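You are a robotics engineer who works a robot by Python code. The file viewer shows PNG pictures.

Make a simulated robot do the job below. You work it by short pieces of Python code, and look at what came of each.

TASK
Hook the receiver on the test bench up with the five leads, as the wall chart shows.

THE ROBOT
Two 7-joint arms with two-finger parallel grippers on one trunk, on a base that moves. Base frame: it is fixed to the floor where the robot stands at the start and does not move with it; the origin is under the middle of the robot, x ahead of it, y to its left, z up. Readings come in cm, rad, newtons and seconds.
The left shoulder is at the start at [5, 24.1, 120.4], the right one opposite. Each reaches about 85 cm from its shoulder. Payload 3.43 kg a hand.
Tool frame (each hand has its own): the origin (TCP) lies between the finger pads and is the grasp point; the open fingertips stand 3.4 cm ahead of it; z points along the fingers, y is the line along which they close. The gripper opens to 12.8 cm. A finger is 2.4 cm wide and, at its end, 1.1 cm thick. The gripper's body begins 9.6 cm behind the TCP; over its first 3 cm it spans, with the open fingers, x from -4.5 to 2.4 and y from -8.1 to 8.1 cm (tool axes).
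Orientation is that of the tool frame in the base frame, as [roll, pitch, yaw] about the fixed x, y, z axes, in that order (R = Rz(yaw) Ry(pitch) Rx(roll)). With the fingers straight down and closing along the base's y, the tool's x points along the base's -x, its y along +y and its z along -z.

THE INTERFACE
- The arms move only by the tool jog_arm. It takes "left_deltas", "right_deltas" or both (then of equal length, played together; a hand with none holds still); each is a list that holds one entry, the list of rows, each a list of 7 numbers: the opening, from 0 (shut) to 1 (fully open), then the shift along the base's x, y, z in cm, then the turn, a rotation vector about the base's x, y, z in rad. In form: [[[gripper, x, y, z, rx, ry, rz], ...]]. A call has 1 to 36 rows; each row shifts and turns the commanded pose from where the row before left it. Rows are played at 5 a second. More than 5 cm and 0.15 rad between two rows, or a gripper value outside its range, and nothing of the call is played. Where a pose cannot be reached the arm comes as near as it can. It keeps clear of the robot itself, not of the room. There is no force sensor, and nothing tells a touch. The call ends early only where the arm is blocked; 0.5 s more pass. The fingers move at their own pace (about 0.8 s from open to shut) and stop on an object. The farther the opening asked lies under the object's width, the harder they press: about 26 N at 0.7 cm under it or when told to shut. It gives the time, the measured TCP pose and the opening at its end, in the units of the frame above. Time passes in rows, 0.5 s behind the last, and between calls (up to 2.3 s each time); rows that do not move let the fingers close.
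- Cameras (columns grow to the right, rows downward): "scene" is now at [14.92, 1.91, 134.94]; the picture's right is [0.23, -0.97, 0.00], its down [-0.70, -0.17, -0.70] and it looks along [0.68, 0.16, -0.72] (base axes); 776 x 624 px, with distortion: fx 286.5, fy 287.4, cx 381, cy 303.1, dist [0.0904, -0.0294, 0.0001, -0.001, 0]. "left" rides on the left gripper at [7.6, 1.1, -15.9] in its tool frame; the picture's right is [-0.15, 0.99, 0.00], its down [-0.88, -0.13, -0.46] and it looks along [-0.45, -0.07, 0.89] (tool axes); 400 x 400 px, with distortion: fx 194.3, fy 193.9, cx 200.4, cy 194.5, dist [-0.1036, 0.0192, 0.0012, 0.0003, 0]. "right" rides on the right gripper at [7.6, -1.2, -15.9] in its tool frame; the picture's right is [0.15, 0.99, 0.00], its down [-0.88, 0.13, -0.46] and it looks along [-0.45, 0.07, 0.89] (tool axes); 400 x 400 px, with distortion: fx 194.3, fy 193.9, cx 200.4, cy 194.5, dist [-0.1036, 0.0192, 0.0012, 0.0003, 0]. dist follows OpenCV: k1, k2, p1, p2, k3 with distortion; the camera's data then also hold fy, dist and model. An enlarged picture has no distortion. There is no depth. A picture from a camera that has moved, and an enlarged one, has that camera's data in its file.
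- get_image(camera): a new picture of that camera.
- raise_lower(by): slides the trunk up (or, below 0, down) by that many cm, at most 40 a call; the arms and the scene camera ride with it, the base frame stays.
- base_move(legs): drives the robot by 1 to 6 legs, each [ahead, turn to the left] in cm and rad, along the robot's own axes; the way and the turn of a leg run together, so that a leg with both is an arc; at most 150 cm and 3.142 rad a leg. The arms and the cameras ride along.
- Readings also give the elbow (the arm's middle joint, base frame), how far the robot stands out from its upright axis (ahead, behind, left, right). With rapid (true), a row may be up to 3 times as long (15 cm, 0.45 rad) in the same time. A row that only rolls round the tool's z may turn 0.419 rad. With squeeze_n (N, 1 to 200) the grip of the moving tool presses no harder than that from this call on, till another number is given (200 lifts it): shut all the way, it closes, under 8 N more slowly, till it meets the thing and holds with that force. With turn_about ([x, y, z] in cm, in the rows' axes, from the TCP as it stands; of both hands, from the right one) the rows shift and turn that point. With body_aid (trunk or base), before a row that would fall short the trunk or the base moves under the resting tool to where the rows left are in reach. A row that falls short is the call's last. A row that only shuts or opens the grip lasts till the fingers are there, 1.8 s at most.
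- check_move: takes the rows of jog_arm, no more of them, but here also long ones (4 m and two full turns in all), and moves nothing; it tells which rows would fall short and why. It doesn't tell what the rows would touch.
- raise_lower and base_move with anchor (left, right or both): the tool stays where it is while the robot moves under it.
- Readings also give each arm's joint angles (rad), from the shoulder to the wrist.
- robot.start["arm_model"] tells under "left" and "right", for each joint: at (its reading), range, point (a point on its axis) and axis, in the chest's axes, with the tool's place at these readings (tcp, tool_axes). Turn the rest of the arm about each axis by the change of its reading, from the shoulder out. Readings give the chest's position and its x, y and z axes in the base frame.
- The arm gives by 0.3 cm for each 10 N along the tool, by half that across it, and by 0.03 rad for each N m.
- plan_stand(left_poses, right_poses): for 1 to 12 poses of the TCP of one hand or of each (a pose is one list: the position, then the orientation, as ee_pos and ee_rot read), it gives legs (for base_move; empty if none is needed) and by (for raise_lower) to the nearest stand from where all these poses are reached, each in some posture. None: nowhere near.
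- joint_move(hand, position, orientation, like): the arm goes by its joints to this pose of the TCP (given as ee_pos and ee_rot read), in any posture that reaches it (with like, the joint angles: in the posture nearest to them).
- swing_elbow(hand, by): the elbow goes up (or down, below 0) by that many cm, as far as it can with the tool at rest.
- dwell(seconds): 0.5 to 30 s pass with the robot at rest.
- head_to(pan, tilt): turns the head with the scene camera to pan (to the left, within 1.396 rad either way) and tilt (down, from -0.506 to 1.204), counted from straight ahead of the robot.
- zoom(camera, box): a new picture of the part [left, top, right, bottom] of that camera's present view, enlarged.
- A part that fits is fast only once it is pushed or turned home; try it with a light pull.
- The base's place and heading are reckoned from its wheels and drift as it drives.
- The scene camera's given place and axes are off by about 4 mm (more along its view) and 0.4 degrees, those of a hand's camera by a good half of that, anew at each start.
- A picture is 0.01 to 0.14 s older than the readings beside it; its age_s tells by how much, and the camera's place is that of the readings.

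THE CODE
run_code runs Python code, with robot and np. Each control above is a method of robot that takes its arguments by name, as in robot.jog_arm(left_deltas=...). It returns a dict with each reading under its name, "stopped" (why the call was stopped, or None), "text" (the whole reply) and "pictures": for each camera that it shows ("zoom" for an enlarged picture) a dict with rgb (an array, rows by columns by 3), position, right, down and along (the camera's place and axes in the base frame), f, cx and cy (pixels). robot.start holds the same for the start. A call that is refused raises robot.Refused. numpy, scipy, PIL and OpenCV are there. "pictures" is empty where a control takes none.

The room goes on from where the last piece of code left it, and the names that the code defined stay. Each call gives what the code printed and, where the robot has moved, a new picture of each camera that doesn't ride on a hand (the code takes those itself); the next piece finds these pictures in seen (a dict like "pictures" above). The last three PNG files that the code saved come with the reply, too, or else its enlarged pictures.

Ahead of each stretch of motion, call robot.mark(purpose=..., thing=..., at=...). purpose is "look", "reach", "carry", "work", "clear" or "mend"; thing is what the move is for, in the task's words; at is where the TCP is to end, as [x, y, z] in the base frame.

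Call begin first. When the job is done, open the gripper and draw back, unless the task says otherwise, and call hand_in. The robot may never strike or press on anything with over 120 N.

Request:
begin()

```text
The code runs in /workdir/runs/start0.
clock: 0.0
left_ee_pos: [42.5, 33.64, 113.48]
left_ee_rot: [-3.141, 0.0, 3.141]
left_finger_gap: 12.79
left_joint angles: [-0.457, 2.272, 0.602, 1.751, 2.183, -1.491, 0.522]
left_elbow: [15.55, 47.01, 138.19]
right_ee_pos: [29.65, -6.9, 114.6]
right_ee_rot: [3.141, 0.0, -3.141]
right_finger_gap: 12.78
right_joint angles: [1.688, 0.361, -1.042, 2.056, -1.178, 2.009, -1.33]
right_elbow: [34.25, -33.34, 124.9]
trunk travel left (down, up): [-37.5, 2.6]
robot x, y, heading: [0.27, -0.18, 0.004]
stands out: [47.2, 28.0, 54.5, 40.0]
chest position: [-0.1, -0.04, 120.22]
chest axes: [[1.0, 0.0, 0.0], [0.0, 1.0, 0.0], [0.0, 0.0, 1.0]]
head pan, tilt: [0.237, 0.801]
at 0 s; pictures: scene
```

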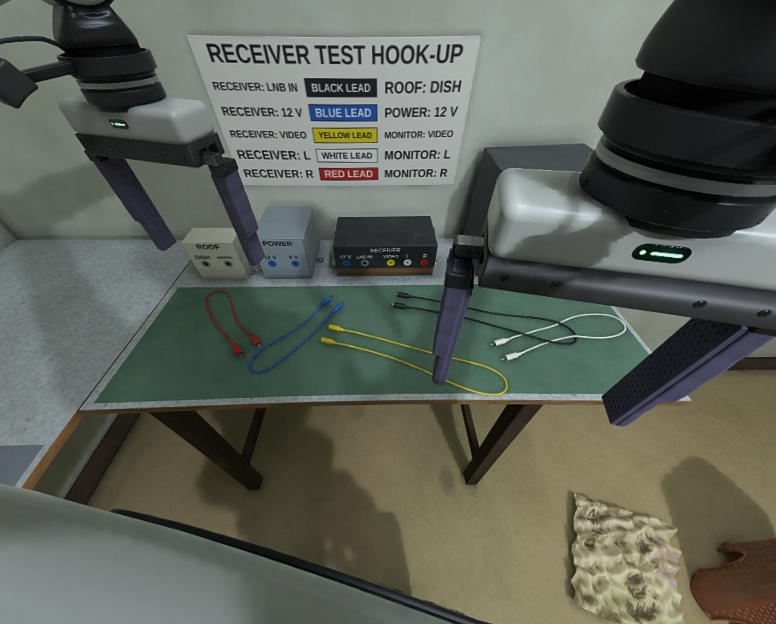

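```python
print(robot.start.keys())
print(robot.start['arm_model'])
import json
p=robot.start['pictures']['scene']
print({k:v for k,v in p.items() if k!='rgb'})
from PIL import Image
def save(p,name): Image.fromarray(p['rgb']).save(name)
z=robot.zoom(camera='scene',box=[170,20,500,200]); save(z['pictures']['zoom'],'z1.png')
print({k:v for k,v in z['pictures']['zoom'].items() if k!='rgb'}, z['pictures']['zoom']['rgb'].shape)
z=robot.zoom(camera='scene',box=[170,190,320,310]); save(z['pictures']['zoom'],'z2.png')
z=robot.zoom(camera='scene',box=[320,190,470,310]); save(z['pictures']['zoom'],'z3.png')
```

```text
dict_keys(['stopped', 'text', 'clock', 'left_ee_pos', 'left_ee_rot', 'left_finger_gap', 'left_joint angles', 'left_elbow', 'right_ee_pos', 'right_ee_rot', 'right_finger_gap', 'right_joint angles', 'right_elbow', 'trunk travel left (down, up)', 'robot x, y, heading', 'stands out', 'chest position', 'chest axes', 'head pan, tilt', 'pictures', 'arm_model'])
{'left': {'at': [-0.4564, 2.27172, 0.60144, 1.75126, 2.18428, -1.49086, 0.52098], 'range': [[-1.15192, 2.96706], [-0.40143, 2.56563], [-2.56563, 2.56563], [0.03491, 2.51327], [-2.86234, 2.86234], [-2.00713, 2.00713], [-3.00197, 3.00197]], 'point': [[5.0, 17.68, 0.0], [5.0, 24.12, 0.0], [7.64, 31.22, 5.38], [15.67, 47.08, 18.0], [24.87, 43.69, 18.38], [42.5, 33.56, 16.76], [42.51, 33.56, 11.26]], 'axis': [[0.0, -1.0, 0.0], [0.8976, 0.0, -0.4408], [-0.2843, -0.7642, -0.5789], [0.2302, 0.5318, -0.815], [-0.8645, 0.4962, 0.0796], [-0.4978, -0.8673, -0.0002], [-0.0003, 0.0, 1.0]], 'slides': [False, False, False, False, False, False, False], 'tcp': [42.51, 33.56, -6.84], 'tool_axes': [[-1.0, 0.0, -0.0003], [0.0, 1.0, 0.0], [0.0003, 0.0, -1.0]]}, 'right': {'at': [1.68738, 0.36181, -1.04161, 2.05617, -1.17792, 2.008, -1.32924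], 'range': [[-1.15192, 2.96706], [-0.40143, 2.56563], [-2.56563, 2.56563], [0.03491, 2.51327], [-2.86234, 2.86234], [-2.00713, 2.00713], [-3.00197, 3.00197]], 'point': [[5.0, -17.67, 0.0], [5.0, -24.11, 0.0], [13.64, -27.41, 1.01], [34.29, -33.47, 4.45], [34.07, -24.91, 9.21], [29.65, -6.97, 17.87], [29.65, -6.97, 12.37]], 'axis': [[0.0, -1.0, 0.0], [0.1164, 0.0, -0.9932], [0.9289, -0.354, 0.1089], [-0.278, -0.4721, 0.8366], [-0.2169, 0.8792, 0.4242], [-0.9709, -0.2394, -0.0001], [0.0, 0.0008, -1.0]], 'slides': [False, False, False, False, False, False, False], 'tcp': [29.65, -6.95, -5.73], 'tool_axes': [[-1.0, -0.0003, 0.0], [-0.0003, 1.0, 0.0008], [0.0, 0.0008, -1.0]]}}
{'position': array([ 14.92,   1.91, 134.94]), 'right': array([ 0.2347, -0.9721,  0.    ]), 'down': array([-0.6976, -0.1684, -0.6964]), 'along': array([ 0.677 ,  0.1634, -0.7176]), 'f': 286.5, 'cx': 381.0, 'cy': 303.1, 'fy': 287.4, 'dist': array([ 0.0904, -0.0294,  0.0001, -0.001 ,  0.    ]), 'model': 'radial', 'age_s': 0.023}
{'position': array([ 14.92,   1.91, 134.94]), 'right': array([ 0.2347, -0.9721,  0.    ]), 'down': array([-0.6976, -0.1684, -0.6964]), 'along': array([ 0.677 ,  0.1634, -0.7176]), 'f': 699.1, 'cx': 491.8, 'cy': 759.8, 'age_s': 0.023} (628, 776, 3)
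at 0 s; pictures: z1.png, z2.png, z3.png
```

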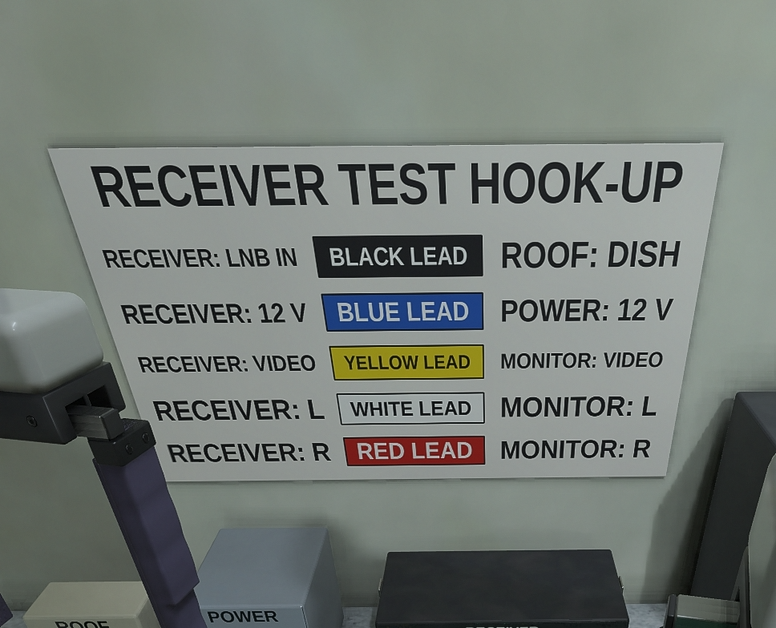

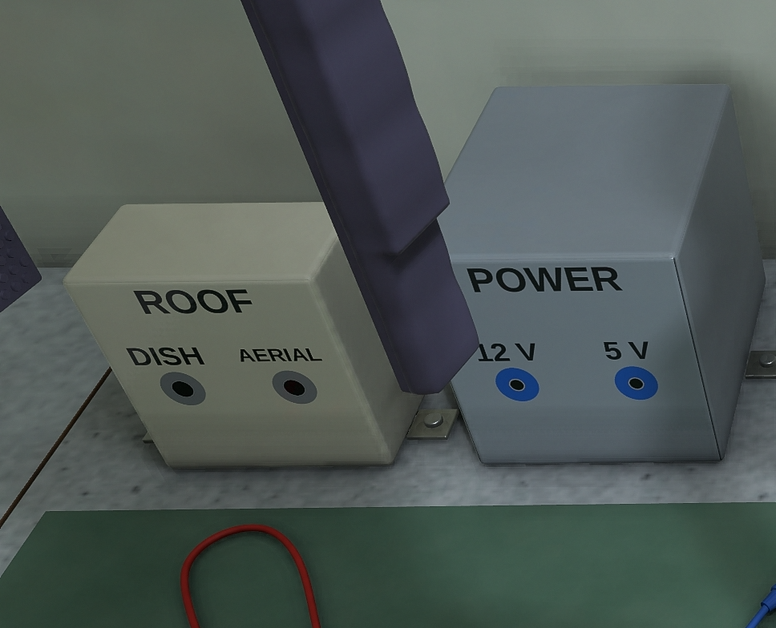

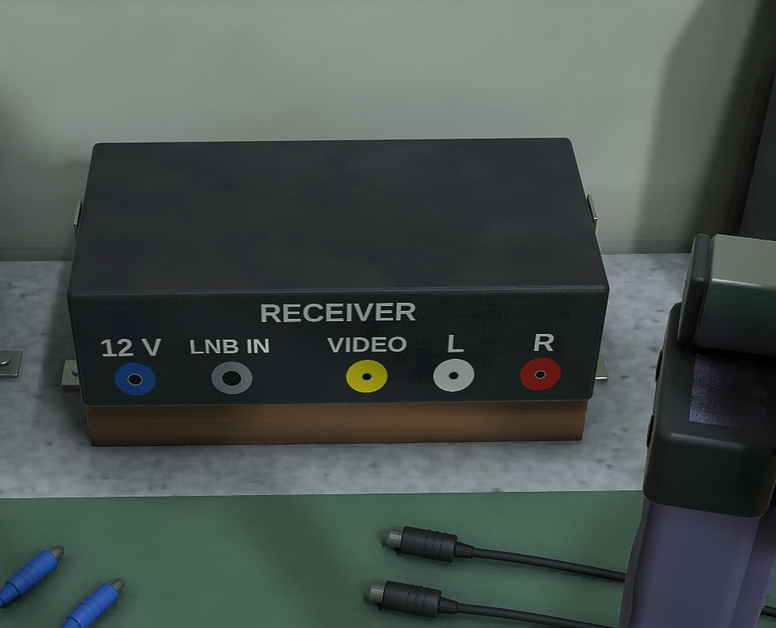

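```python
S0={}
for cam in ['left','right']:
    r=robot.get_image(camera=cam); p=r['pictures'][cam]; S0[cam]=p
    print({k:v for k,v in p.items() if k!='rgb'})
    Image.fromarray(p['rgb']).resize((800,800),Image.LANCZOS).save(cam+'.png')
z=robot.zoom(camera='scene',box=[180,270,420,410]); save(z['pictures']['zoom'],'z1.png')
```

```text
{'position': array([ 34.82,  34.67, 129.49]), 'right': array([ 1.467e-01,  9.892e-01, -1.000e-04]), 'down': array([ 0.8808, -0.1306,  0.4551]), 'along': array([ 0.4501, -0.0669, -0.8905]), 'f': 194.3, 'cx': 200.4, 'cy': 194.5, 'fy': 193.9, 'dist': array([-0.1036,  0.0192,  0.0012,  0.0003,  0.    ]), 'model': 'radial', 'age_s': 0.042}
{'position': array([ 21.94,  -8.2 , 130.57]), 'right': array([-0.1451,  0.9894,  0.0016]), 'down': array([0.881 , 0.1284, 0.4553]), 'along': array([ 0.4503,  0.0675, -0.8903]), 'f': 194.3, 'cx': 200.4, 'cy': 194.5, 'fy': 193.9, 'dist': array([-0.1036,  0.0192,  0.0012,  0.0003,  0.    ]), 'model': 'radial', 'age_s': 0.024}
at 0 s; pictures: left.png, right.png, z1.png
```

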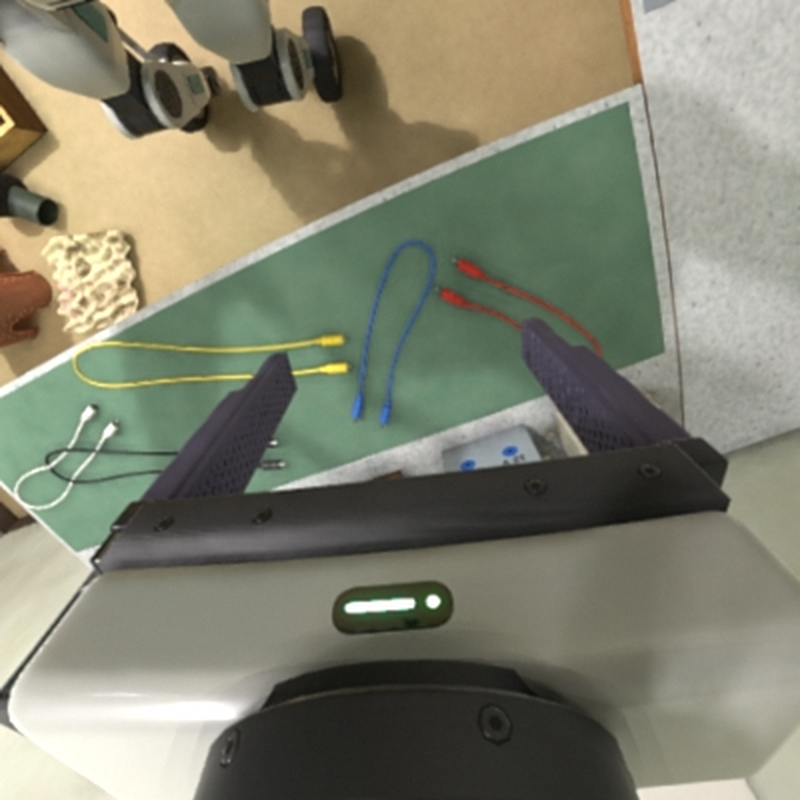

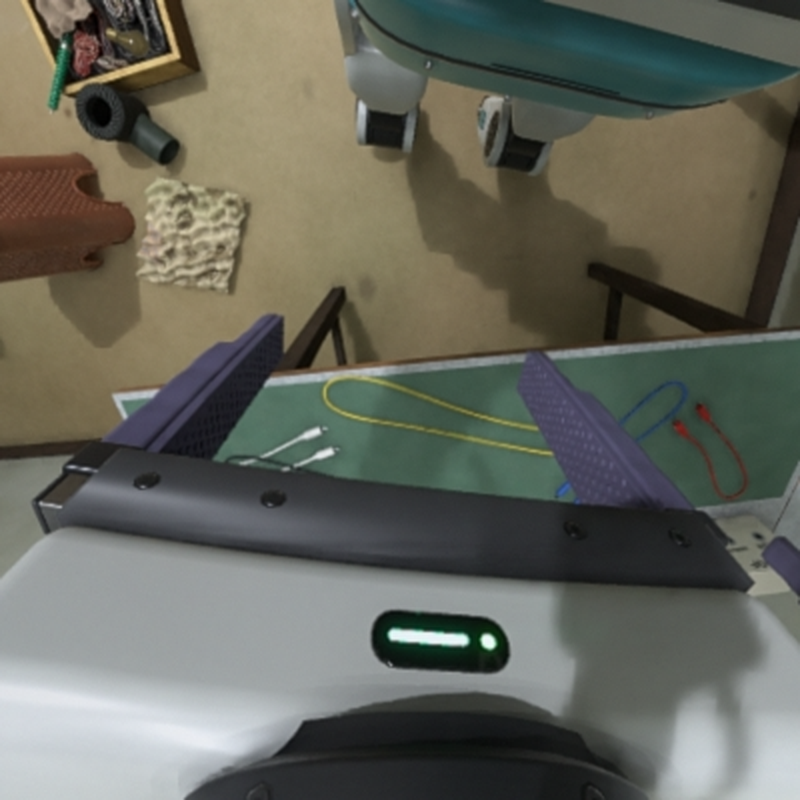

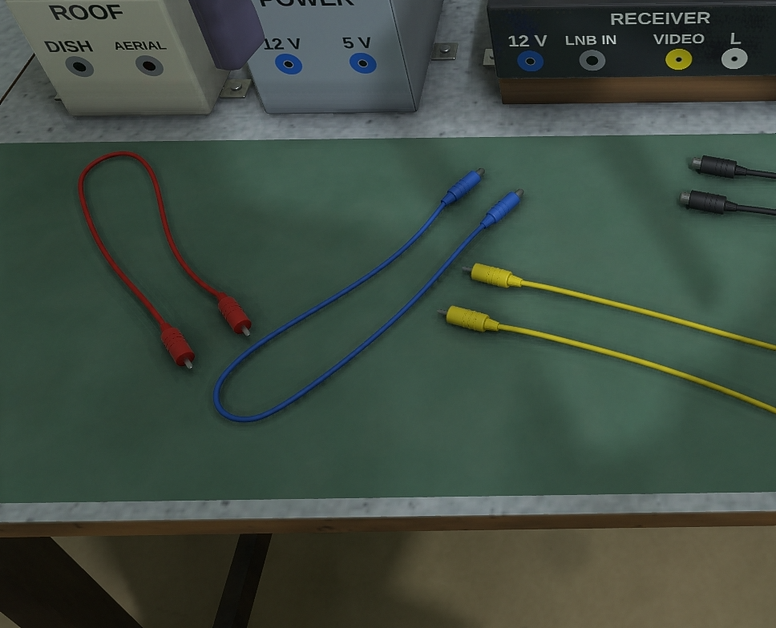

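```python
import cv2
from scipy.spatial.transform import Rotation as Rot
def camR(p): return np.stack([p['right'],p['down'],p['along']],1)
def ray(p,u,v):
    fy=p.get('fy',p['f'])
    if 'dist' in p and p['dist'] is not None:
        K=np.array([[p['f'],0,p['cx']],[0,fy,p['cy']],[0,0,1.]])
        xy=cv2.undistortPointsIter(np.array([[[u,v]]],float),K,np.array(p['dist'],float),None,None,(3,100,1e-9))[0,0]
    else: xy=np.array([(u-p['cx'])/p['f'],(v-p['cy'])/fy])
    d=camR(p)@np.array([xy[0],xy[1],1.]); return np.array(p['position'],float),d/np.linalg.norm(d)
def proj(p,X):
    X=np.atleast_2d(np.array(X,float)); c=(X-p['position'])@camR(p)
    x=c[:,0]/c[:,2]; y=c[:,1]/c[:,2]
    if 'dist' in p and p['dist'] is not None:
        k1,k2,p1,p2,k3=p['dist']; r2=x*x+y*y; s=1+k1*r2+k2*r2**2+k3*r2**3
        x,y=x*s+2*p1*x*y+p2*(r2+2*x*x), y*s+p1*(r2+2*y*y)+2*p2*x*y
    return np.stack([p['f']*x+p['cx'],p.get('fy',p['f'])*y+p['cy']],1)
def onz(p,u,v,z):
    o,d=ray(p,u,v); return o+d*(z-o[2])/d[2]
def tri(*rays):
    A=np.zeros((3,3));b=np.zeros(3)
    for o,d in rays:
        M=np.eye(3)-np.outer(d,d);A+=M;b+=M@o
    X=np.linalg.solve(A,b)
    return X,[float(np.linalg.norm(np.cross(X-o,d))) for o,d in rays]
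def Z(cam,box,name=None):
    p=robot.zoom(camera=cam,box=[float(b) for b in box])['pictures']['zoom']
    if name: save(p,name)
    return p
np.set_printoptions(precision=2,suppress=True,linewidth=150)
zl=Z('left',[150,115,280,245],'z1.png')
zs=Z('scene',[210,285,360,385],'z2.png')
zl2=Z('left',[10,150,150,270],'z3.png')
print(zl['rgb'].shape)
```

```text
(400, 400, 3)
at 0 s; pictures: z1.png, z2.png, z3.png
```

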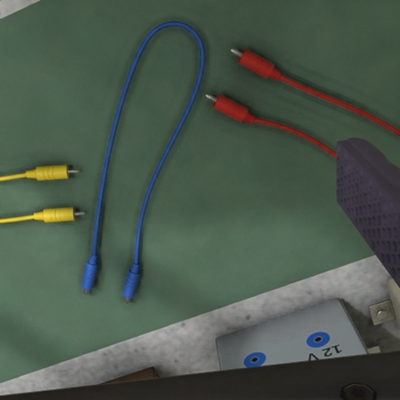

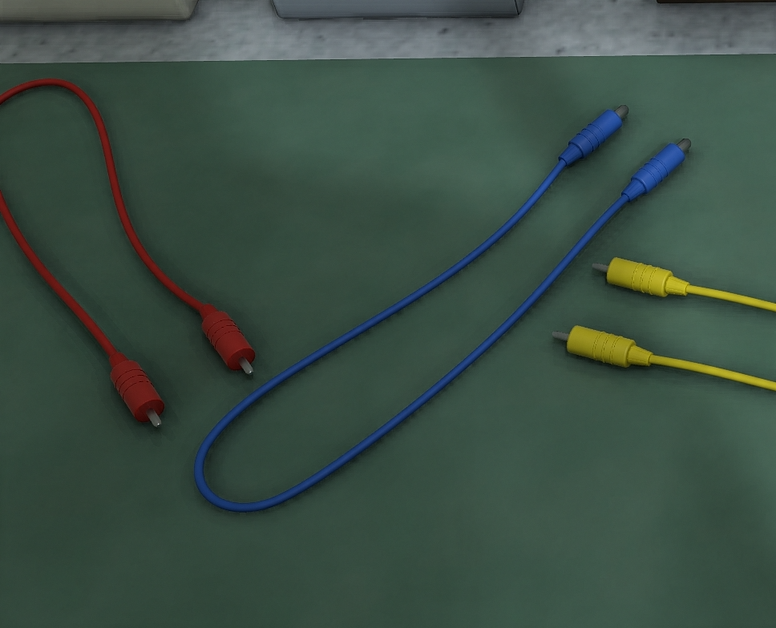

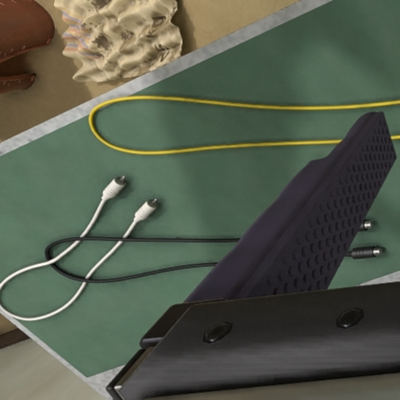

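```python
pairs={'redA':((157,424),(231,50)),'redB':((249,373),(206,95)),'yelA':((592,266),(85,213)),'yelB':((553,335),(79,171)),'bluA':((627,107),(128,302)),'bluB':((689,141),(87,293))}
for k,(a,b) in pairs.items():
    print(k,*tri(ray(zs,*a),ray(zl,*b)))
zp=Z('scene',[170,190,320,310])
for k,(a,b) in {'p12':((517,384),(318,340)),'p5':((636,383),(255,360))}.items():
    print(k,*tri(ray(zp,*a),ray(zl,*b)))
zw=Z('scene',[470,280,650,400],'z1.png')
zr=Z('right',[100,170,200,270],'z2.png')
```

```text
redA [42.67 39.67 81.5 ] [0.006056652480440536, 0.006056652480455272]
redB [45.91 37.33 81.46] [0.006603075303315003, 0.006603075303315336]
yelA [54.91 25.32 81.4 ] [0.020140979563845893, 0.020140979563848093]
yelB [50.91 25.59 81.31] [0.016710188984206634, 0.0167101889841921]
bluA [65.15 27.51 81.13] [0.09764599698866883, 0.09764599698866613]
bluB [63.53 23.7  81.18] [0.12602027232465524, 0.12602027232464205]
p12 [68.36 44.85 86.32] [0.03734728602450802, 0.03734728602450854]
p5 [69.84 38.98 86.31] [0.0129525262329224, 0.012952526232932209]
at 0 s; pictures: z1.png, z2.png
```

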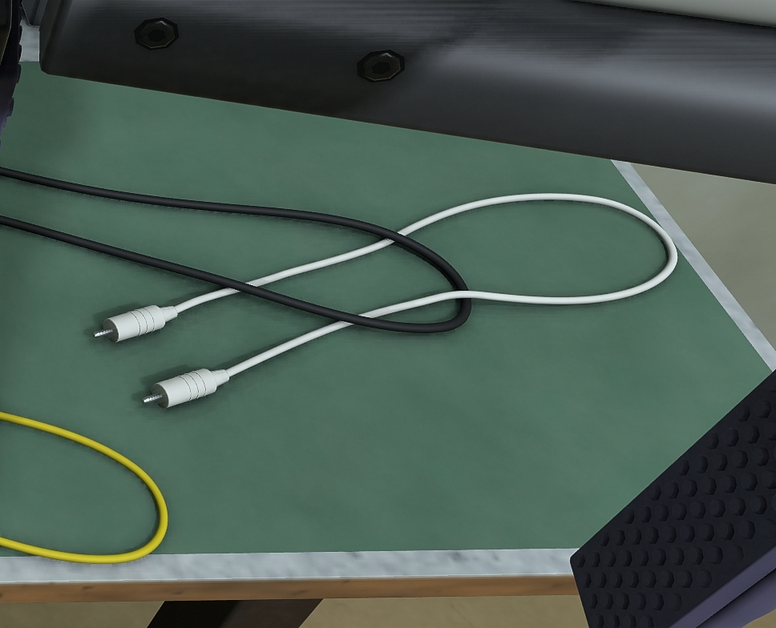

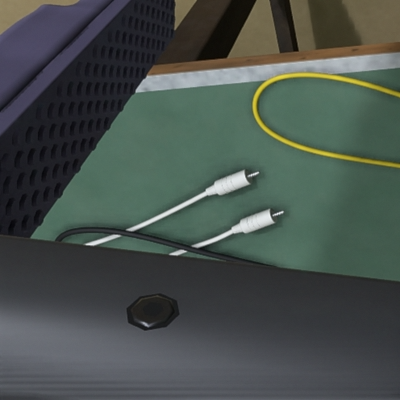

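```python
P0=robot.start['pictures']['scene']
zt=80.6
for n,uv in {'matFL':(94,403),'matBL':(178,288),'matB2':(440,285),'frontL':(80,410),'front2':(600,401),'frontR':(691,400),'wallL':(20,239),'wall2':(325,240),'wall3':(445,238)}.items():
    print(n,onz(P0,*uv,zt))
zr3=Z('scene',[320,190,470,310])
for n,uv in {'roofL':(167,467),'roofR':(391,464),'powL':(481,464),'powR':(722,461)}.items(): print(n,onz(zp,*uv,zt))
for n,uv in {'recL':(91,446),'recR':(584,440)}.items(): print(n,onz(zr3,*uv,zt))
for n,uv in {'dish':(182,388),'aer':(294,387),'p12':(517,384),'p5':(636,383)}.items(): print(n,onz(zp,*uv,86.3))
for n,uv in {'r12':(135,379),'lnb':(231,378),'vid':(367,376),'L':(453,375),'R':(540,374)}.items(): print(n,onz(zr3,*uv,86.3))
print('W1',*tri(ray(zw,95,335),ray(zr,284,212),ray(zl2,157,199)))
print('W2',*tri(ray(zw,144,401),ray(zr,258,172),ray(zl2,126,177)))
_=Z('scene',[510,305,600,365],'z1.png')
_=Z('left',[10,200,80,270],'z2.png')
```

```text
matFL [28.02 60.76 80.6 ]
matBL [58.89 68.45 80.6 ]
matB2 [76.92 -0.15 80.6 ]
frontL [26.37 61.99 80.6 ]
front2 [ 50.67 -32.8   80.6 ]
frontR [ 55.16 -49.09  80.6 ]
wallL [ 66.8  129.13  80.6 ]
wall2 [90.16 39.22 80.6 ]
wall3 [100.7    0.53  80.6 ]
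roofL [63.65 64.69 80.6 ]
roofR [66.7  53.12 80.6 ]
powL [67.83 48.4  80.6 ]
powR [71.11 35.88 80.6 ]
recL [73.83 29.05 80.6 ]
recR [80.81  2.35 80.6 ]
dish [64.03 61.28 86.3 ]
aer [65.44 55.78 86.3 ]
p12 [68.33 44.86 86.3 ]
p5 [69.83 38.99 86.3 ]
r12 [73.3  25.78 86.3 ]
lnb [74.57 20.9  86.3 ]
vid [76.41 13.99 86.3 ]
L [77.56  9.61 86.3 ]
R [78.72  5.17 86.3 ]
W1 [ 58.1  -12.53  81.85] [0.37024643423154474, 0.23747228546828716, 0.1791315045807303]
W2 [ 54.88 -14.82  81.57] [0.34360729129115636, 0.22246981533345606, 0.13703822948475944]
at 0 s; pictures: z1.png, z2.png
```

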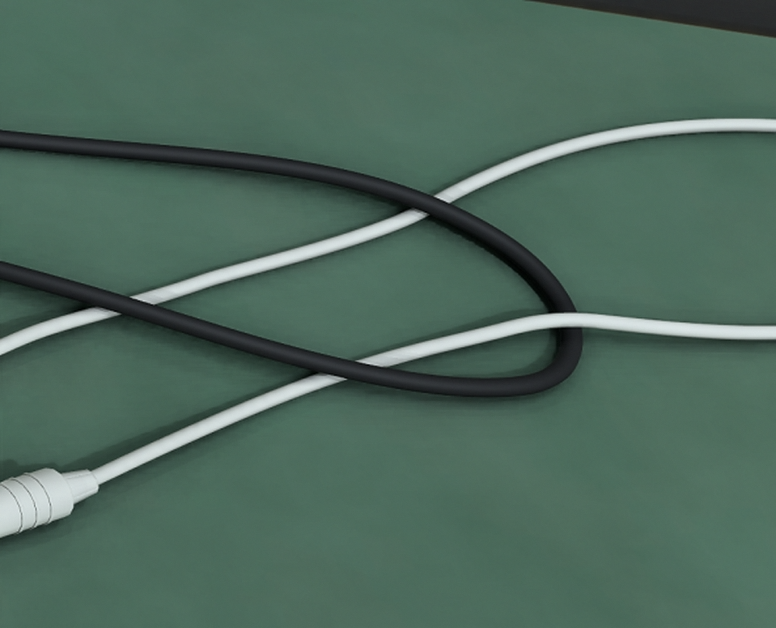

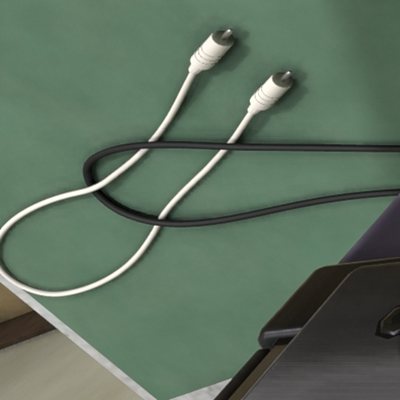

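```python
TH=0.255
def B2W(u,v,z=None):
    c,s=np.cos(TH),np.sin(TH)
    if z is None and np.ndim(u)==0: return np.array([c*u-s*v,s*u+c*v])
    return np.array([c*u-s*v,s*u+c*v,z])
def W2B(X):
    X=np.array(X,float);c,s=np.cos(TH),np.sin(TH)
    return np.stack([c*X[...,0]+s*X[...,1],-s*X[...,0]+c*X[...,1],X[...,2]],-1)
def topmap(ps,z,ur=(38,82),vr=(-65,55),s=10,name='map.png',grid=10):
    us=np.arange(ur[1],ur[0],-1/s); vs=np.arange(vr[1],vr[0],-1/s)
    U,V=np.meshgrid(us,vs,indexing='ij')
    X=B2W(U.ravel(),V.ravel(),np.full(U.size,z)).T
    out=np.zeros(U.shape+(3,),np.uint8)
    for p in ps:
        uv=proj(p,X).reshape(U.shape+(2,)).astype(np.float32)
        im=cv2.remap(p['rgb'],uv[...,0],uv[...,1],cv2.INTER_CUBIC)
        h,w=p['rgb'].shape[:2]
        m=(uv[...,0]>1)&(uv[...,0]<w-2)&(uv[...,1]>1)&(uv[...,1]<h-2)
        out[m]=im[m]
    out=np.ascontiguousarray(out)
    if grid:
        ov=out.copy()
        for u in np.arange(np.ceil(ur[0]/grid)*grid,ur[1],grid):
            y=int(round((ur[1]-u)*s)); cv2.line(ov,(0,y),(out.shape[1],y),(255,255,255),1); cv2.putText(out,'%g'%u,(2,y-2),0,0.45,(255,255,0),1);cv2.putText(ov,'%g'%u,(2,y-2),0,0.45,(255,255,0),1)
        for v in np.arange(np.ceil(vr[0]/grid)*grid,vr[1],grid):
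            x=int(round((vr[1]-v)*s)); cv2.line(ov,(x,0),(x,out.shape[0]),(255,255,255),1); cv2.putText(out,'%g'%v,(x+2,12),0,0.45,(255,255,0),1);cv2.putText(ov,'%g'%v,(x+2,12),0,0.45,(255,255,0),1)
        out=cv2.addWeighted(out,0.75,ov,0.25,0)
    if name: Image.fromarray(out).save(name)
    return out
za=Z('scene',[80,230,400,430]); zb=Z('scene',[380,230,700,430])
topmap([za,zb],81.0)
for n,uv in {'legL':(255,488),'legR':(470,484),'cushion':(575,495)}.items(): print(n,W2B(onz(P0,*uv,0)))
print('counter',W2B(onz(P0,25,485,80.6)))
_=Z('scene',[590,300,776,450],'z1.png')
_=Z('scene',[70,130,290,290],'z2.png')
```

```text
legL [45.63 47.09  0.  ]
legR [ 45.02 -38.02   0.  ]
cushion [ 41.67 -77.37   0.  ]
counter [29.05 53.59 80.6 ]
at 0 s; pictures: map.png, z1.png, z2.png
```

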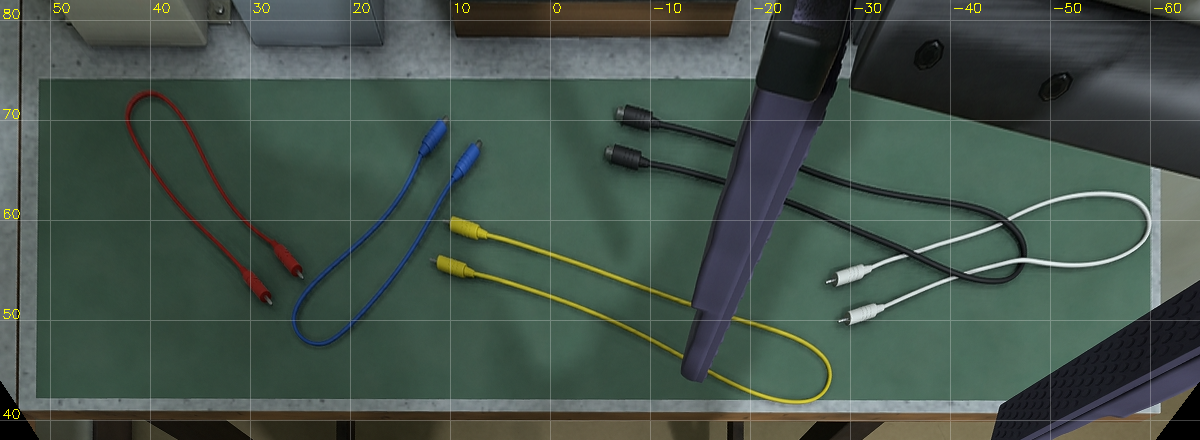

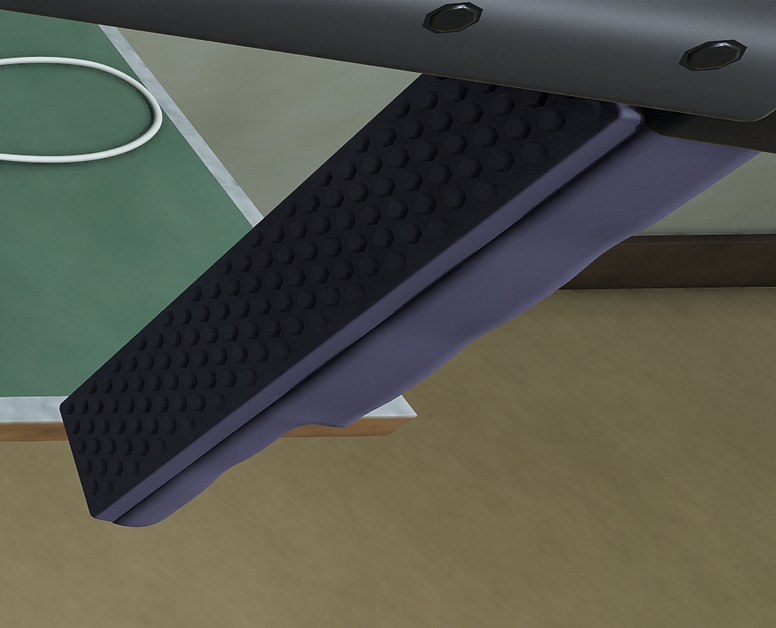

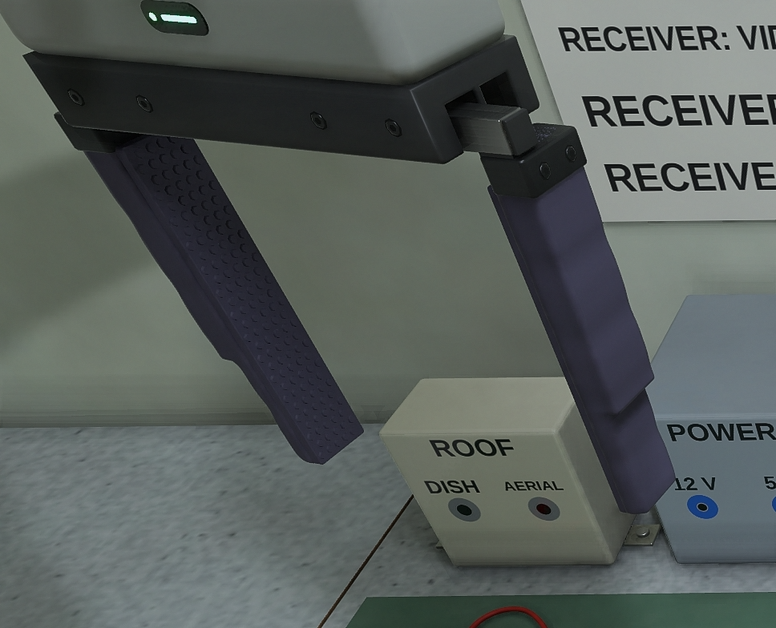

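```python
ST=dict(robot.start)
def pose(h,st=None):
    st=st or ST
    return np.array(st[h+'_ee_pos'],float),Rot.from_euler('xyz',st[h+'_ee_rot']).as_matrix()
def onplane(p,u,v,P,n):
    o,d=ray(p,u,v); return o+d*np.dot(P-o,n)/np.dot(d,n)
z1=Z('scene',[590,300,776,450]); z2=Z('scene',[70,130,290,290])
p,R=pose('right')
for uv in [(60,405),(93,517),(425,72),(615,103)]:
    X=onplane(z1,*uv,p-6.39*R[:,1],R[:,1]); print('R',(X-p)@R)
p,R=pose('left')
for uv in [(363,432),(323,464),(195,140),(135,140)]:
    X=onplane(z2,*uv,p+6.39*R[:,1],R[:,1]); print('L',(X-p)@R)
# kinematics
AM=robot.start['arm_model']
def fk(h,q,full=False):
    m=AM[h]; Rm=np.eye(3); t=np.zeros(3); pts=[];axs=[]
    for i in range(7):
        a=np.array(m['axis'][i]);a=a/np.linalg.norm(a);pt=np.array(m['point'][i])
        pts.append(Rm@pt+t);axs.append(Rm@a)
        Ri=Rot.from_rotvec(a*(q[i]-m['at'][i])).as_matrix()
        t=t+Rm@(pt-Ri@pt); Rm=Rm@Ri
    P=Rm@np.array(m['tcp'])+t; RR=Rm@np.array(m['tool_axes']).T
    return (P,RR,np.array(pts),np.array(axs)) if full else (P,RR)
for h in ['left','right']:
    P,RR,pts,axs=fk(h,ST[h+'_joint angles'],True); print(P+ST['chest position'],pts[3]+ST['chest position'],np.linalg.norm(pts[3]-pts[1]),np.linalg.norm(pts[5]-pts[3]))
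    print(fk(h,np.zeros(7),True)[2:])
def overlay(p,h,name,sc=1,extra=None):
    im=np.ascontiguousarray(p['rgb'].copy())
    if sc!=1: im=cv2.resize(im,None,fx=sc,fy=sc,interpolation=cv2.INTER_CUBIC)
    P,R=pose(h);g=ST[h+'_finger_gap']/2
    for s in (1,-1):
        pts=np.array([[1.2,s*g,-3],[1.2,s*g,3.4],[-1.2,s*g,3.4],[-1.2,s*g,-3]])@R.T+P
        uv=(proj(p,pts)+0.5)*sc-0.5
        cv2.polylines(im,[np.round(uv*16).astype(np.int32)],False,(255,255,0),1,cv2.LINE_AA,4)
    Image.fromarray(im).save(name)
overlay(Z('left',[110,130,330,260]),'left','z1.png',2)
overlay(Z('right',[80,130,300,260]),'right','z2.png',2)
```

```text
R [-1.15 -6.39  3.07]
R [ 1.15 -6.39  3.06]
R [-1.24 -6.39 -6.81]
R [ 0.9  -6.39 -8.6 ]
L [-1.46  6.39  3.9 ]
L [0.77 6.39 3.9 ]
L [-1.55  6.39 -7.49]
L [ 0.3   6.39 -8.16]
[ 42.43  33.54 113.38] [ 15.58  47.03 138.22] 31.06461819472978 30.0695336964363
(array([[  5.  ,  17.68,   0.  ],
       [  5.  ,  24.12,   0.  ],
       [  5.  ,  24.12,  -9.29],
       [  6.99,  24.13, -31.  ],
       [  4.99,  24.12, -40.61],
       [  4.99,  24.11, -61.  ],
       [  5.  ,  24.12, -66.5 ]]), array([[ 0., -1.,  0.],
       [ 1.,  0., -0.],
       [ 0., -0.,  1.],
       [ 0., -1., -0.],
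       [ 0., -0.,  1.],
       [-0., -1., -0.],
       [ 0., -0.,  1.]]))
[ 29.55  -7.   114.5 ] [ 34.19 -33.49 124.69] 31.069538110665246 30.064530586539405
(array([[  5.  , -17.67,   0.  ],
       [  5.  , -24.11,   0.  ],
       [  5.  , -24.12,  -9.3 ],
       [  7.01, -24.12, -31.  ],
       [  5.02, -24.12, -40.6 ],
       [  5.02, -24.12, -61.  ],
       [  5.02, -24.12, -66.5 ]]), array([[ 0., -1.,  0.],
       [-1.,  0., -0.],
       [ 0., -0., -1.],
       [ 0., -1.,  0.],
       [ 0., -0., -1.],
       [ 0., -1.,  0.],
       [ 0.,  0., -1.]]))
at 0 s; pictures: z1.png, z2.png
```

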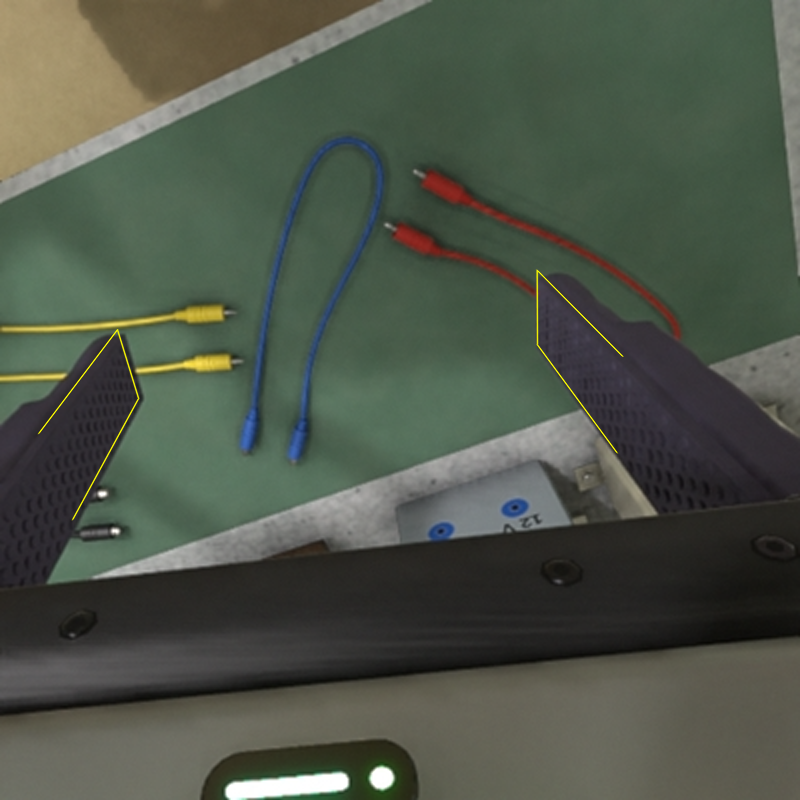

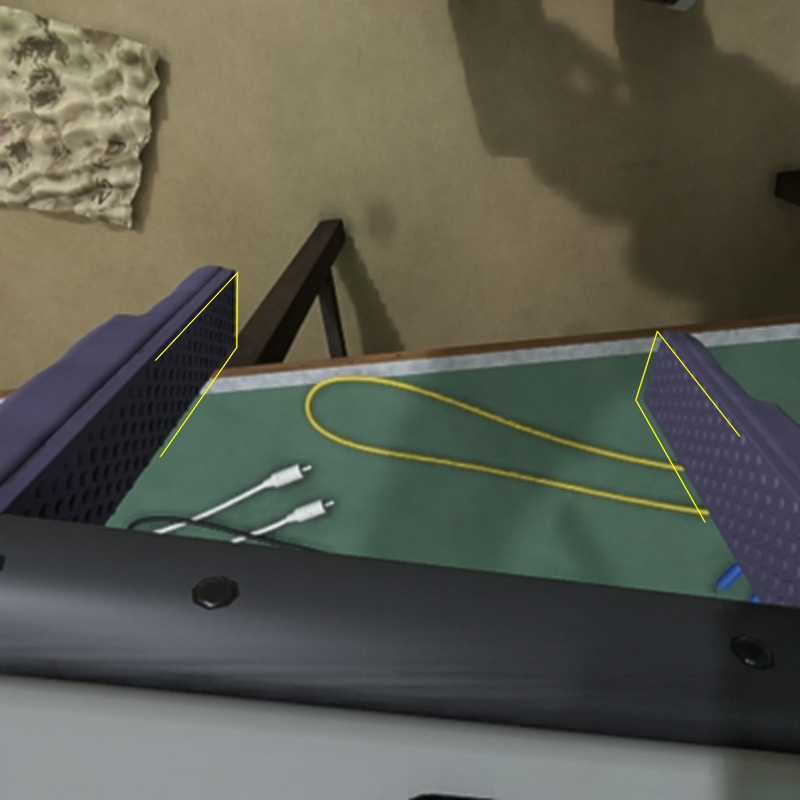

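```python
for uv in [(300,58),(320,59),(250,50)]:
    print([onz(S0['right'],*uv,z) for z in (110,100,90,80)])
for uv in [(163,50),(100,65)]: print('wheel',onz(S0['left'],*uv,8))
def toolR(head,tilt):
    # head: plug heading in bench frame (deg), tilt from vertical (deg); camera behind
    a=np.array([np.cos(TH+np.radians(head)),np.sin(TH+np.radians(head)),0]);t=np.radians(tilt);up=np.array([0,0,1.])
    z=a*np.sin(t)-up*np.cos(t); x=-(a*np.cos(t)+up*np.sin(t)); return np.stack([x,np.cross(z,x),z],1)
def gp(u,v,z,head,tilt,d=2.9):
    R=toolR(head,tilt); return B2W(u,v,z)-d*R[:,2],R
def pl(P,R): return [float(x) for x in P]+[float(x) for x in Rot.from_matrix(R).as_euler('xyz')]
Lp=[gp(56,26,81.4,-143,25),gp(75.3,-15,86.3,0,25),gp(75.3,26,86.3,0,15),gp(75.3,43,86.3,0,12),gp(66.3,-7.5,81.4,79,12),gp(68.5,11.5,81.4,-30,15)]
Rp=[gp(56,26,81.4,120,20),gp(75.3,-45,86.3,0,20),gp(70.3,-8.8,81.4,79,20),gp(75.3,1.4,86.3,0,20),gp(55.4,9.8,81.4,75,20),gp(50.5,-31,81.4,110,20)]
print(robot.plan_stand(left_poses=[pl(*a) for a in Lp],right_poses=[pl(*a) for a in Rp]))
for u0,v0 in [(18,0),(20,0)]:
  for h,ps,sv in (('L',Lp,24.1),('R',Rp,-24.1)):
    print(u0,v0,h,[round(float(np.linalg.norm(W2B(P-23.6*R[:,2])-[u0+5,v0+sv,120.2])),1) for P,R in ps])
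```

```text
[array([ 16.88,   0.43, 110.  ]), array([ 14.41,   4.63, 100.  ]), array([11.95,  8.83, 90.  ]), array([ 9.49, 13.02, 80.  ])]
[array([ 16.55,   2.37, 110.  ]), array([ 13.93,   7.51, 100.  ]), array([11.31, 12.65, 90.  ]), array([ 8.69, 17.79, 80.  ])]
[array([ 17.13,  -4.34, 110.  ]), array([ 14.8 ,  -2.47, 100.  ]), array([12.46, -0.59, 90.  ]), array([10.12,  1.28, 80.  ])]
wheel [ 7.51 18.54  8.  ]
wheel [  8.03 -17.67   8.  ]
{'stopped': None, 'text': 'legs: None\nby: None', 'legs': None, 'by': None, 'pictures': {}}
18 0 L [45.3, 57.6, 46.2, 51.1, 57.6, 42.7]
18 0 R [58.2, 48.9, 48.1, 51.0, 41.6, 37.0]
20 0 L [43.5, 56.2, 44.3, 49.3, 56.2, 40.9]
20 0 R [56.9, 47.1, 46.2, 49.3, 40.2, 35.3]
at 0 s; pictures: scene
```

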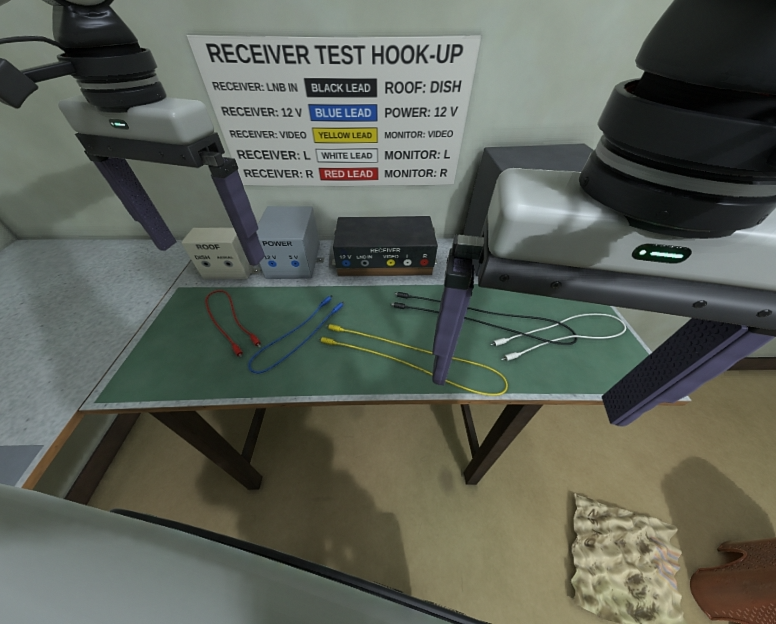

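```python
def rotm(a,t):
    K=np.array([[0,-a[2],a[1]],[a[2],0,-a[0]],[-a[1],a[0],0]]); return np.eye(3)+np.sin(t)*K+(1-np.cos(t))*K@K
_AM={h:(np.array(AM[h]['axis'])/np.linalg.norm(AM[h]['axis'],axis=1)[:,None],np.array(AM[h]['point']),np.array(AM[h]['at']),np.array(AM[h]['tcp']),Rot.from_matrix(np.array(AM[h]['tool_axes']).T).as_matrix(),np.array(AM[h]['range'])) for h in ('left','right')}
def fk(h,q,full=False):
    A,PT,at,tcp,TA,rg=_AM[h]; Rm=np.eye(3); t=np.zeros(3); pts=[];axs=[]
    for i in range(7):
        pts.append(Rm@PT[i]+t);axs.append(Rm@A[i])
        Ri=rotm(A[i],q[i]-at[i]); t=t+Rm@(PT[i]-Ri@PT[i]); Rm=Rm@Ri
    P=Rm@tcp+t; RR=Rm@TA
    return (P,RR,np.array(pts),np.array(axs)) if full else (P,RR)
def ik(h,P,R,q0,it=60,null=0.0):
    q=np.array(q0,float); rg=_AM[h][5]
    for k in range(it):
        p,r,pts,axs=fk(h,q,True)
        e=np.r_[(P-p)/30,Rot.from_matrix(R@r.T).as_rotvec()]
        J=np.vstack([np.cross(axs,p-pts).T/30,axs.T])
        Ji=J.T@np.linalg.inv(J@J.T+1e-3*np.eye(6)); dq=Ji@e
        if null and k<it-8:
            mid=rg.mean(1);hw=(rg[:,1]-rg[:,0])/2; s=(q-mid)/hw
            dq+=(np.eye(7)-np.linalg.pinv(J)@J)@(-null*s**5)
        elif np.linalg.norm(e)<1e-4: break
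        n=np.abs(dq).max()
        if n>0.3: dq*=0.3/n
        q=np.clip(q+dq,rg[:,0],rg[:,1])
    p,r=fk(h,q); return q,np.linalg.norm(P-p),np.linalg.norm(Rot.from_matrix(R@r.T).as_rotvec())
def margin(h,q): rg=_AM[h][5]; return np.minimum(q-rg[:,0],rg[:,1]-q)
def tochest(P,R,C,RC): return RC.T@(P-C),RC.T@R
rng=np.random.default_rng(0)
def scan(h,P,R,C,RC,n=14):
    Pc,Rc=tochest(P,R,C,RC); rg=_AM[h][5]; out=[]
    for k in range(n):
        q,ep,er=ik(h,Pc,Rc,rng.uniform(rg[:,0],rg[:,1])*0.8,it=70,null=0.3)
        if ep<0.1 and er<0.01 and not any(np.abs(q-o).max()<0.4 for o in out): out.append(q)
    return sorted(out,key=lambda q:-margin(h,q).min())
C=B2W(20,0,120.2);RC=Rot.from_euler('z',TH).as_matrix()
for h,ps in (('left',Lp),('right',Rp)):
    for P,R in ps:
        print(h,W2B(P))
        for q in scan(h,P,R,C,RC): print('    ',q,round(margin(h,q).min(),2),fk(h,q,True)[2][3])
```

```text
left [56.98 26.74 84.03]
     [ 1.18  1.03 -1.52  1.69 -1.38  1.44  1.25] 0.57 [21.42 49.63 -6.69]
     [ 0.83  0.97 -1.04  1.69  1.58 -1.64 -1.87] 0.37 [ 19.62  48.74 -12.05]
     [ 1.8  -0.4   2.39  1.69  1.19  1.23 -0.38] 0.0 [33.66 13.27  5.06]
left [ 74.07 -15.    88.93]
     [ 1.29 -0.31 -1.52  0.94  0.85 -1.4   1.3 ] 0.09 [32.83 12.81 -7.92]
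     [ 1.45 -0.32 -1.78  0.94 -2.    1.26 -1.76] 0.08 [33.55 12.48 -3.77]
left [74.55 26.   89.1 ]
     [ 1.26  0.85 -1.4   1.65  1.17 -1.34  0.82] 0.67 [26.08 46.02 -6.42]
     [ 0.75  0.6  -0.63  1.65  0.76 -1.72  0.56] 0.29 [ 24.1   40.79 -17.95]
     [-1.15  2.52  0.65  1.65  1.68 -0.75  0.92] 0.0 [29.28 41.17  9.21]
left [74.7  43.   89.14]
     [ 1.23  1.07 -1.34  1.4   1.36 -1.28  0.33] 0.72 [20.79 50.39 -5.03]
     [ 1.39  1.08 -1.57  1.4  -1.7   1.21 -2.8 ] 0.2 [21.14 50.51 -2.87]
     [ 1.14 -0.25  1.2   1.4  -0.93 -1.63 -1.01] 0.15 [ 33.05  18.35 -12.04]
     [ 1.63 -0.25  1.92  1.4   1.66  1.17  1.95] 0.15 [35.47 18.19  1.14]
     [ 1.55 -0.28  1.79  1.4  -1.39 -1.25 -1.18] 0.12 [35.33 17.52 -1.17]
     [-1.09  2.3   0.48  1.4   2.02 -0.77  0.26] 0.06 [24.7  46.7   8.18]
left [66.18 -8.09 84.24]
     [ 1.21 -0.26 -1.48  0.94  1.07 -1.69  2.57] 0.14 [ 32.59  14.26 -10.32]
left [67.85 11.88 84.2 ]
     [ 1.07  0.64 -1.36  1.81  1.01 -1.35  0.62] 0.66 [ 27.95  41.19 -12.11]
right [56.5  25.14 84.13]
right [ 74.31 -45.    89.03]
     [ 1.05  1.18 -1.16  1.51  1.27 -1.15  0.33] 0.85 [ 17.16 -52.05  -6.06]
     [ 0.68  1.04 -0.6   1.51  1.07 -1.35  0.24] 0.65 [ 16.78 -50.3  -11.86]
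     [ 1.32  1.2  -1.53  1.51 -1.77  1.05 -2.78] 0.22 [ 17.67 -52.3   -3.12]
     [ 1.67 -0.22  2.    1.51  1.81  1.09  1.73] 0.19 [ 35.6  -19.26   2.3 ]
     [-1.01  2.21  0.38  1.51  1.89 -0.58  0.32] 0.14 [ 22.11 -48.58   8.58]
     [ 1.5  -0.27  1.76  1.51 -1.16 -1.27 -1.35] 0.13 [ 35.3  -17.74  -2.61]
right [70.11 -9.77 84.13]
     [ 0.97  0.57 -1.15  1.56  1.25 -1.32 -0.53] 0.68 [ 27.77 -39.39 -14.61]
     [ 0.98  0.58 -1.17  1.56 -1.88  1.31  2.61] 0.39 [ 27.9  -39.52 -14.27]
     [ 1.28  0.63 -1.6   1.56 -1.65  1.06  2.67] 0.33 [ 30.19 -40.63  -7.6 ]
right [74.31  1.4  89.03]
     [ 1.38  0.14 -1.61  1.4   1.06 -1.38  1.31] 0.54 [ 35.42 -26.48  -5.86]
     [ 1.53  0.12 -1.8   1.4  -1.93  1.24 -1.76] 0.52 [ 35.96 -25.93  -1.81]
right [55.14  8.84 84.13]
     [ 0.85  0.19 -1.32  1.84  0.85 -1.47  0.16] 0.54 [ 28.57 -28.09 -19.85]
     [ 1.22  0.22 -1.68  1.84 -2.08  1.17 -2.76] 0.24 [ 33.74 -28.85 -10.81]
right [ 50.84 -31.93  84.13]
     [ 0.69  1.43 -1.11  2.04 -1.5   1.18  1.72] 0.47 [  9.52 -54.58  -4.08]
     [ 0.3   1.38 -0.67  2.04 -1.55  1.27  1.73] 0.47 [  8.57 -54.32  -6.3 ]
     [-0.83  2.07  0.1   2.04 -1.06  0.66  1.53] 0.32 [ 17.51 -51.21   8.64]
     [ 1.82 -0.28  2.33  2.04  1.49  1.17 -0.39] 0.12 [ 34.65 -16.98   5.97]
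at 0 s; pictures: none, as the robot has not moved
```

```python
def best(h,P,R,u0,v0,hd,seeds=None,zc=120.2):
    C=B2W(u0,v0,zc);RC=Rot.from_euler('z',TH+hd).as_matrix()
    Pc,Rc=tochest(P,R,C,RC); out=None
    for s in (seeds or [[1.1,0.4,-1.3,1.5,1.1,-1.3,x] for x in (-2,0,2)]):
        q,ep,er=ik(h,Pc,Rc,s,it=60,null=0.3)
        if ep<0.1 and er<0.01 and (out is None or margin(h,q).min()>margin(h,out).min()): out=q
    return out
for u0,v0 in [(19,0),(19,4),(19,8)]:
  for hd in (0.2,0.35,0.5,0.65):
    for tilt in (12,20):
        q=best('right',*gp(56,26,81.4,-143,tilt),u0,v0,hd); q2=best('left',*gp(53.2,29.2,81.4,-143,20),u0,v0,hd)
        print(u0,v0,hd,tilt,q,q2)
for u0,v0 in [(19,0),(19,4),(19,8)]:
  for hd in (0,-0.15,-0.3):
    print(u0,v0,hd)
    for h,ps in (('left',[Lp[i] for i in (1,3,4,5)]),('right',[Rp[i] for i in (1,3,4,5)])):
        print('   ',h,[None if (q:=best(h,P,R,u0,v0,hd)) is None else round(margin(h,q).min(),2) for P,R in ps])
```

```text
19 0 0.2 12 None [ 1.22  0.83 -1.53  1.63  1.66 -1.49 -1.93]
19 0 0.2 20 None [ 1.22  0.83 -1.53  1.63  1.66 -1.49 -1.93]
19 0 0.35 12 [ 1.29 -0.37 -1.57  0.64  1.47 -1.58 -2.42] [ 1.28  0.59 -1.58  1.46  1.67 -1.52 -2.  ]
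19 0 0.35 20 None [ 1.28  0.59 -1.58  1.46  1.67 -1.52 -2.  ]
19 0 0.5 12 [ 1.32 -0.09 -1.61  0.96  1.54 -1.54 -2.23] [ 1.31  0.35 -1.6   1.25  1.68 -1.55 -2.1 ]
19 0 0.5 20 [ 1.29 -0.23 -1.56  0.62  1.58 -1.66 -2.42] [ 1.31  0.35 -1.6   1.25  1.68 -1.55 -2.1 ]
19 0 0.65 12 [ 1.33  0.15 -1.63  1.21  1.56 -1.5  -2.08] [ 1.31  0.1  -1.6   1.01  1.66 -1.6  -2.23]
19 0 0.65 20 [ 1.31  0.06 -1.6   0.97  1.65 -1.6  -2.23] [ 1.31  0.1  -1.6   1.01  1.66 -1.6  -2.23]
19 4 0.2 12 None [ 1.23  0.76 -1.54  1.67  1.64 -1.47 -1.82]
19 4 0.2 20 None [ 1.23  0.76 -1.54  1.67  1.64 -1.47 -1.82]
19 4 0.35 12 [ 1.31 -0.17 -1.63  0.97  1.53 -1.55 -2.28] [ 1.28  0.53 -1.59  1.49  1.66 -1.5  -1.9 ]
19 4 0.35 20 [ 1.28 -0.32 -1.59  0.63  1.56 -1.67 -2.48] [ 1.28  0.53 -1.59  1.49  1.66 -1.5  -1.9 ]
19 4 0.5 12 [ 1.33  0.06 -1.65  1.21  1.56 -1.51 -2.14] [ 1.3   0.29 -1.61  1.3   1.67 -1.53 -2.  ]
19 4 0.5 20 [ 1.31 -0.03 -1.62  0.96  1.64 -1.62 -2.29] [ 1.3   0.29 -1.61  1.3   1.67 -1.53 -2.  ]
19 4 0.65 12 [ 1.34  0.29 -1.65  1.41  1.56 -1.48 -2.01] [ 1.3   0.05 -1.61  1.07  1.66 -1.58 -2.13]
19 4 0.65 20 [ 1.32  0.22 -1.63  1.21  1.67 -1.57 -2.15] [ 1.3   0.05 -1.61  1.07  1.66 -1.58 -2.13]
19 8 0.2 12 [ 1.31 -0.24 -1.65  0.98  1.52 -1.56 -2.35] [ 1.23  0.68 -1.55  1.68  1.63 -1.45 -1.72]
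19 8 0.2 20 [ 1.27 -0.39 -1.61  0.63  1.54 -1.69 -2.55] [ 1.23  0.68 -1.55  1.68  1.63 -1.45 -1.72]
19 8 0.35 12 [ 1.34 -0.02 -1.67  1.2   1.55 -1.52 -2.21] [ 1.27  0.46 -1.59  1.51  1.65 -1.48 -1.81]
19 8 0.35 20 [ 1.31 -0.12 -1.65  0.95  1.63 -1.63 -2.35] [ 1.27  0.46 -1.59  1.51  1.65 -1.48 -1.81]
19 8 0.5 12 [ 1.34  0.2  -1.67  1.4   1.56 -1.49 -2.08] [ 1.29  0.23 -1.61  1.32  1.67 -1.52 -1.92]
19 8 0.5 20 [ 1.32  0.12 -1.66  1.19  1.67 -1.58 -2.21] [ 1.29  0.23 -1.61  1.32  1.67 -1.52 -1.92]
19 8 0.65 12 [ 1.34  0.41 -1.67  1.58  1.55 -1.47 -1.97] [ 1.29 -0.   -1.62  1.1   1.66 -1.56 -2.04]
19 8 0.65 20 [ 1.32  0.35 -1.65  1.4   1.67 -1.54 -2.1 ] [ 1.29 -0.   -1.62  1.1   1.66 -1.56 -2.04]
19 0 0
    left [np.float64(0.08), np.float64(0.7), np.float64(0.13), np.float64(0.73)]
    right [np.float64(0.86), np.float64(0.53), np.float64(0.62), np.float64(0.51)]
19 0 -0.15
    left [np.float64(0.31), np.float64(0.75), np.float64(0.3), np.float64(0.59)]
    right [np.float64(0.82), np.float64(0.31), np.float64(0.46), np.float64(0.63)]
19 0 -0.3
    left [np.float64(0.54), np.float64(0.89), np.float64(0.2), np.float64(0.46)]
    right [np.float64(0.8), np.float64(0.07), np.float64(0.3), np.float64(0.63)]
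19 4 0
    left [None, np.float64(0.69), None, np.float64(0.71)]
    right [np.float64(0.87), np.float64(0.63), np.float64(0.6), np.float64(0.58)]
19 4 -0.15
    left [np.float64(0.15), np.float64(0.73), np.float64(0.21), np.float64(0.64)]
    right [np.float64(0.82), np.float64(0.43), np.float64(0.59), np.float64(0.67)]
19 4 -0.3
    left [np.float64(0.39), np.float64(0.82), np.float64(0.24), np.float64(0.5)]
    right [np.float64(0.81), np.float64(0.21), np.float64(0.42), np.float64(0.61)]
19 8 0
    left [None, np.float64(0.68), None, np.float64(0.7)]
    right [np.float64(0.88), np.float64(0.64), np.float64(0.52), np.float64(0.68)]
19 8 -0.15
    left [None, np.float64(0.71), np.float64(0.01), np.float64(0.69)]
    right [np.float64(0.83), np.float64(0.55), np.float64(0.65), np.float64(0.65)]
19 8 -0.3
    left [np.float64(0.23), np.float64(0.75), np.float64(0.28), np.float64(0.55)]
    right [np.float64(0.75), np.float64(0.33), np.float64(0.55), np.float64(0.58)]
at 0 s; pictures: none, as the robot has not moved
```

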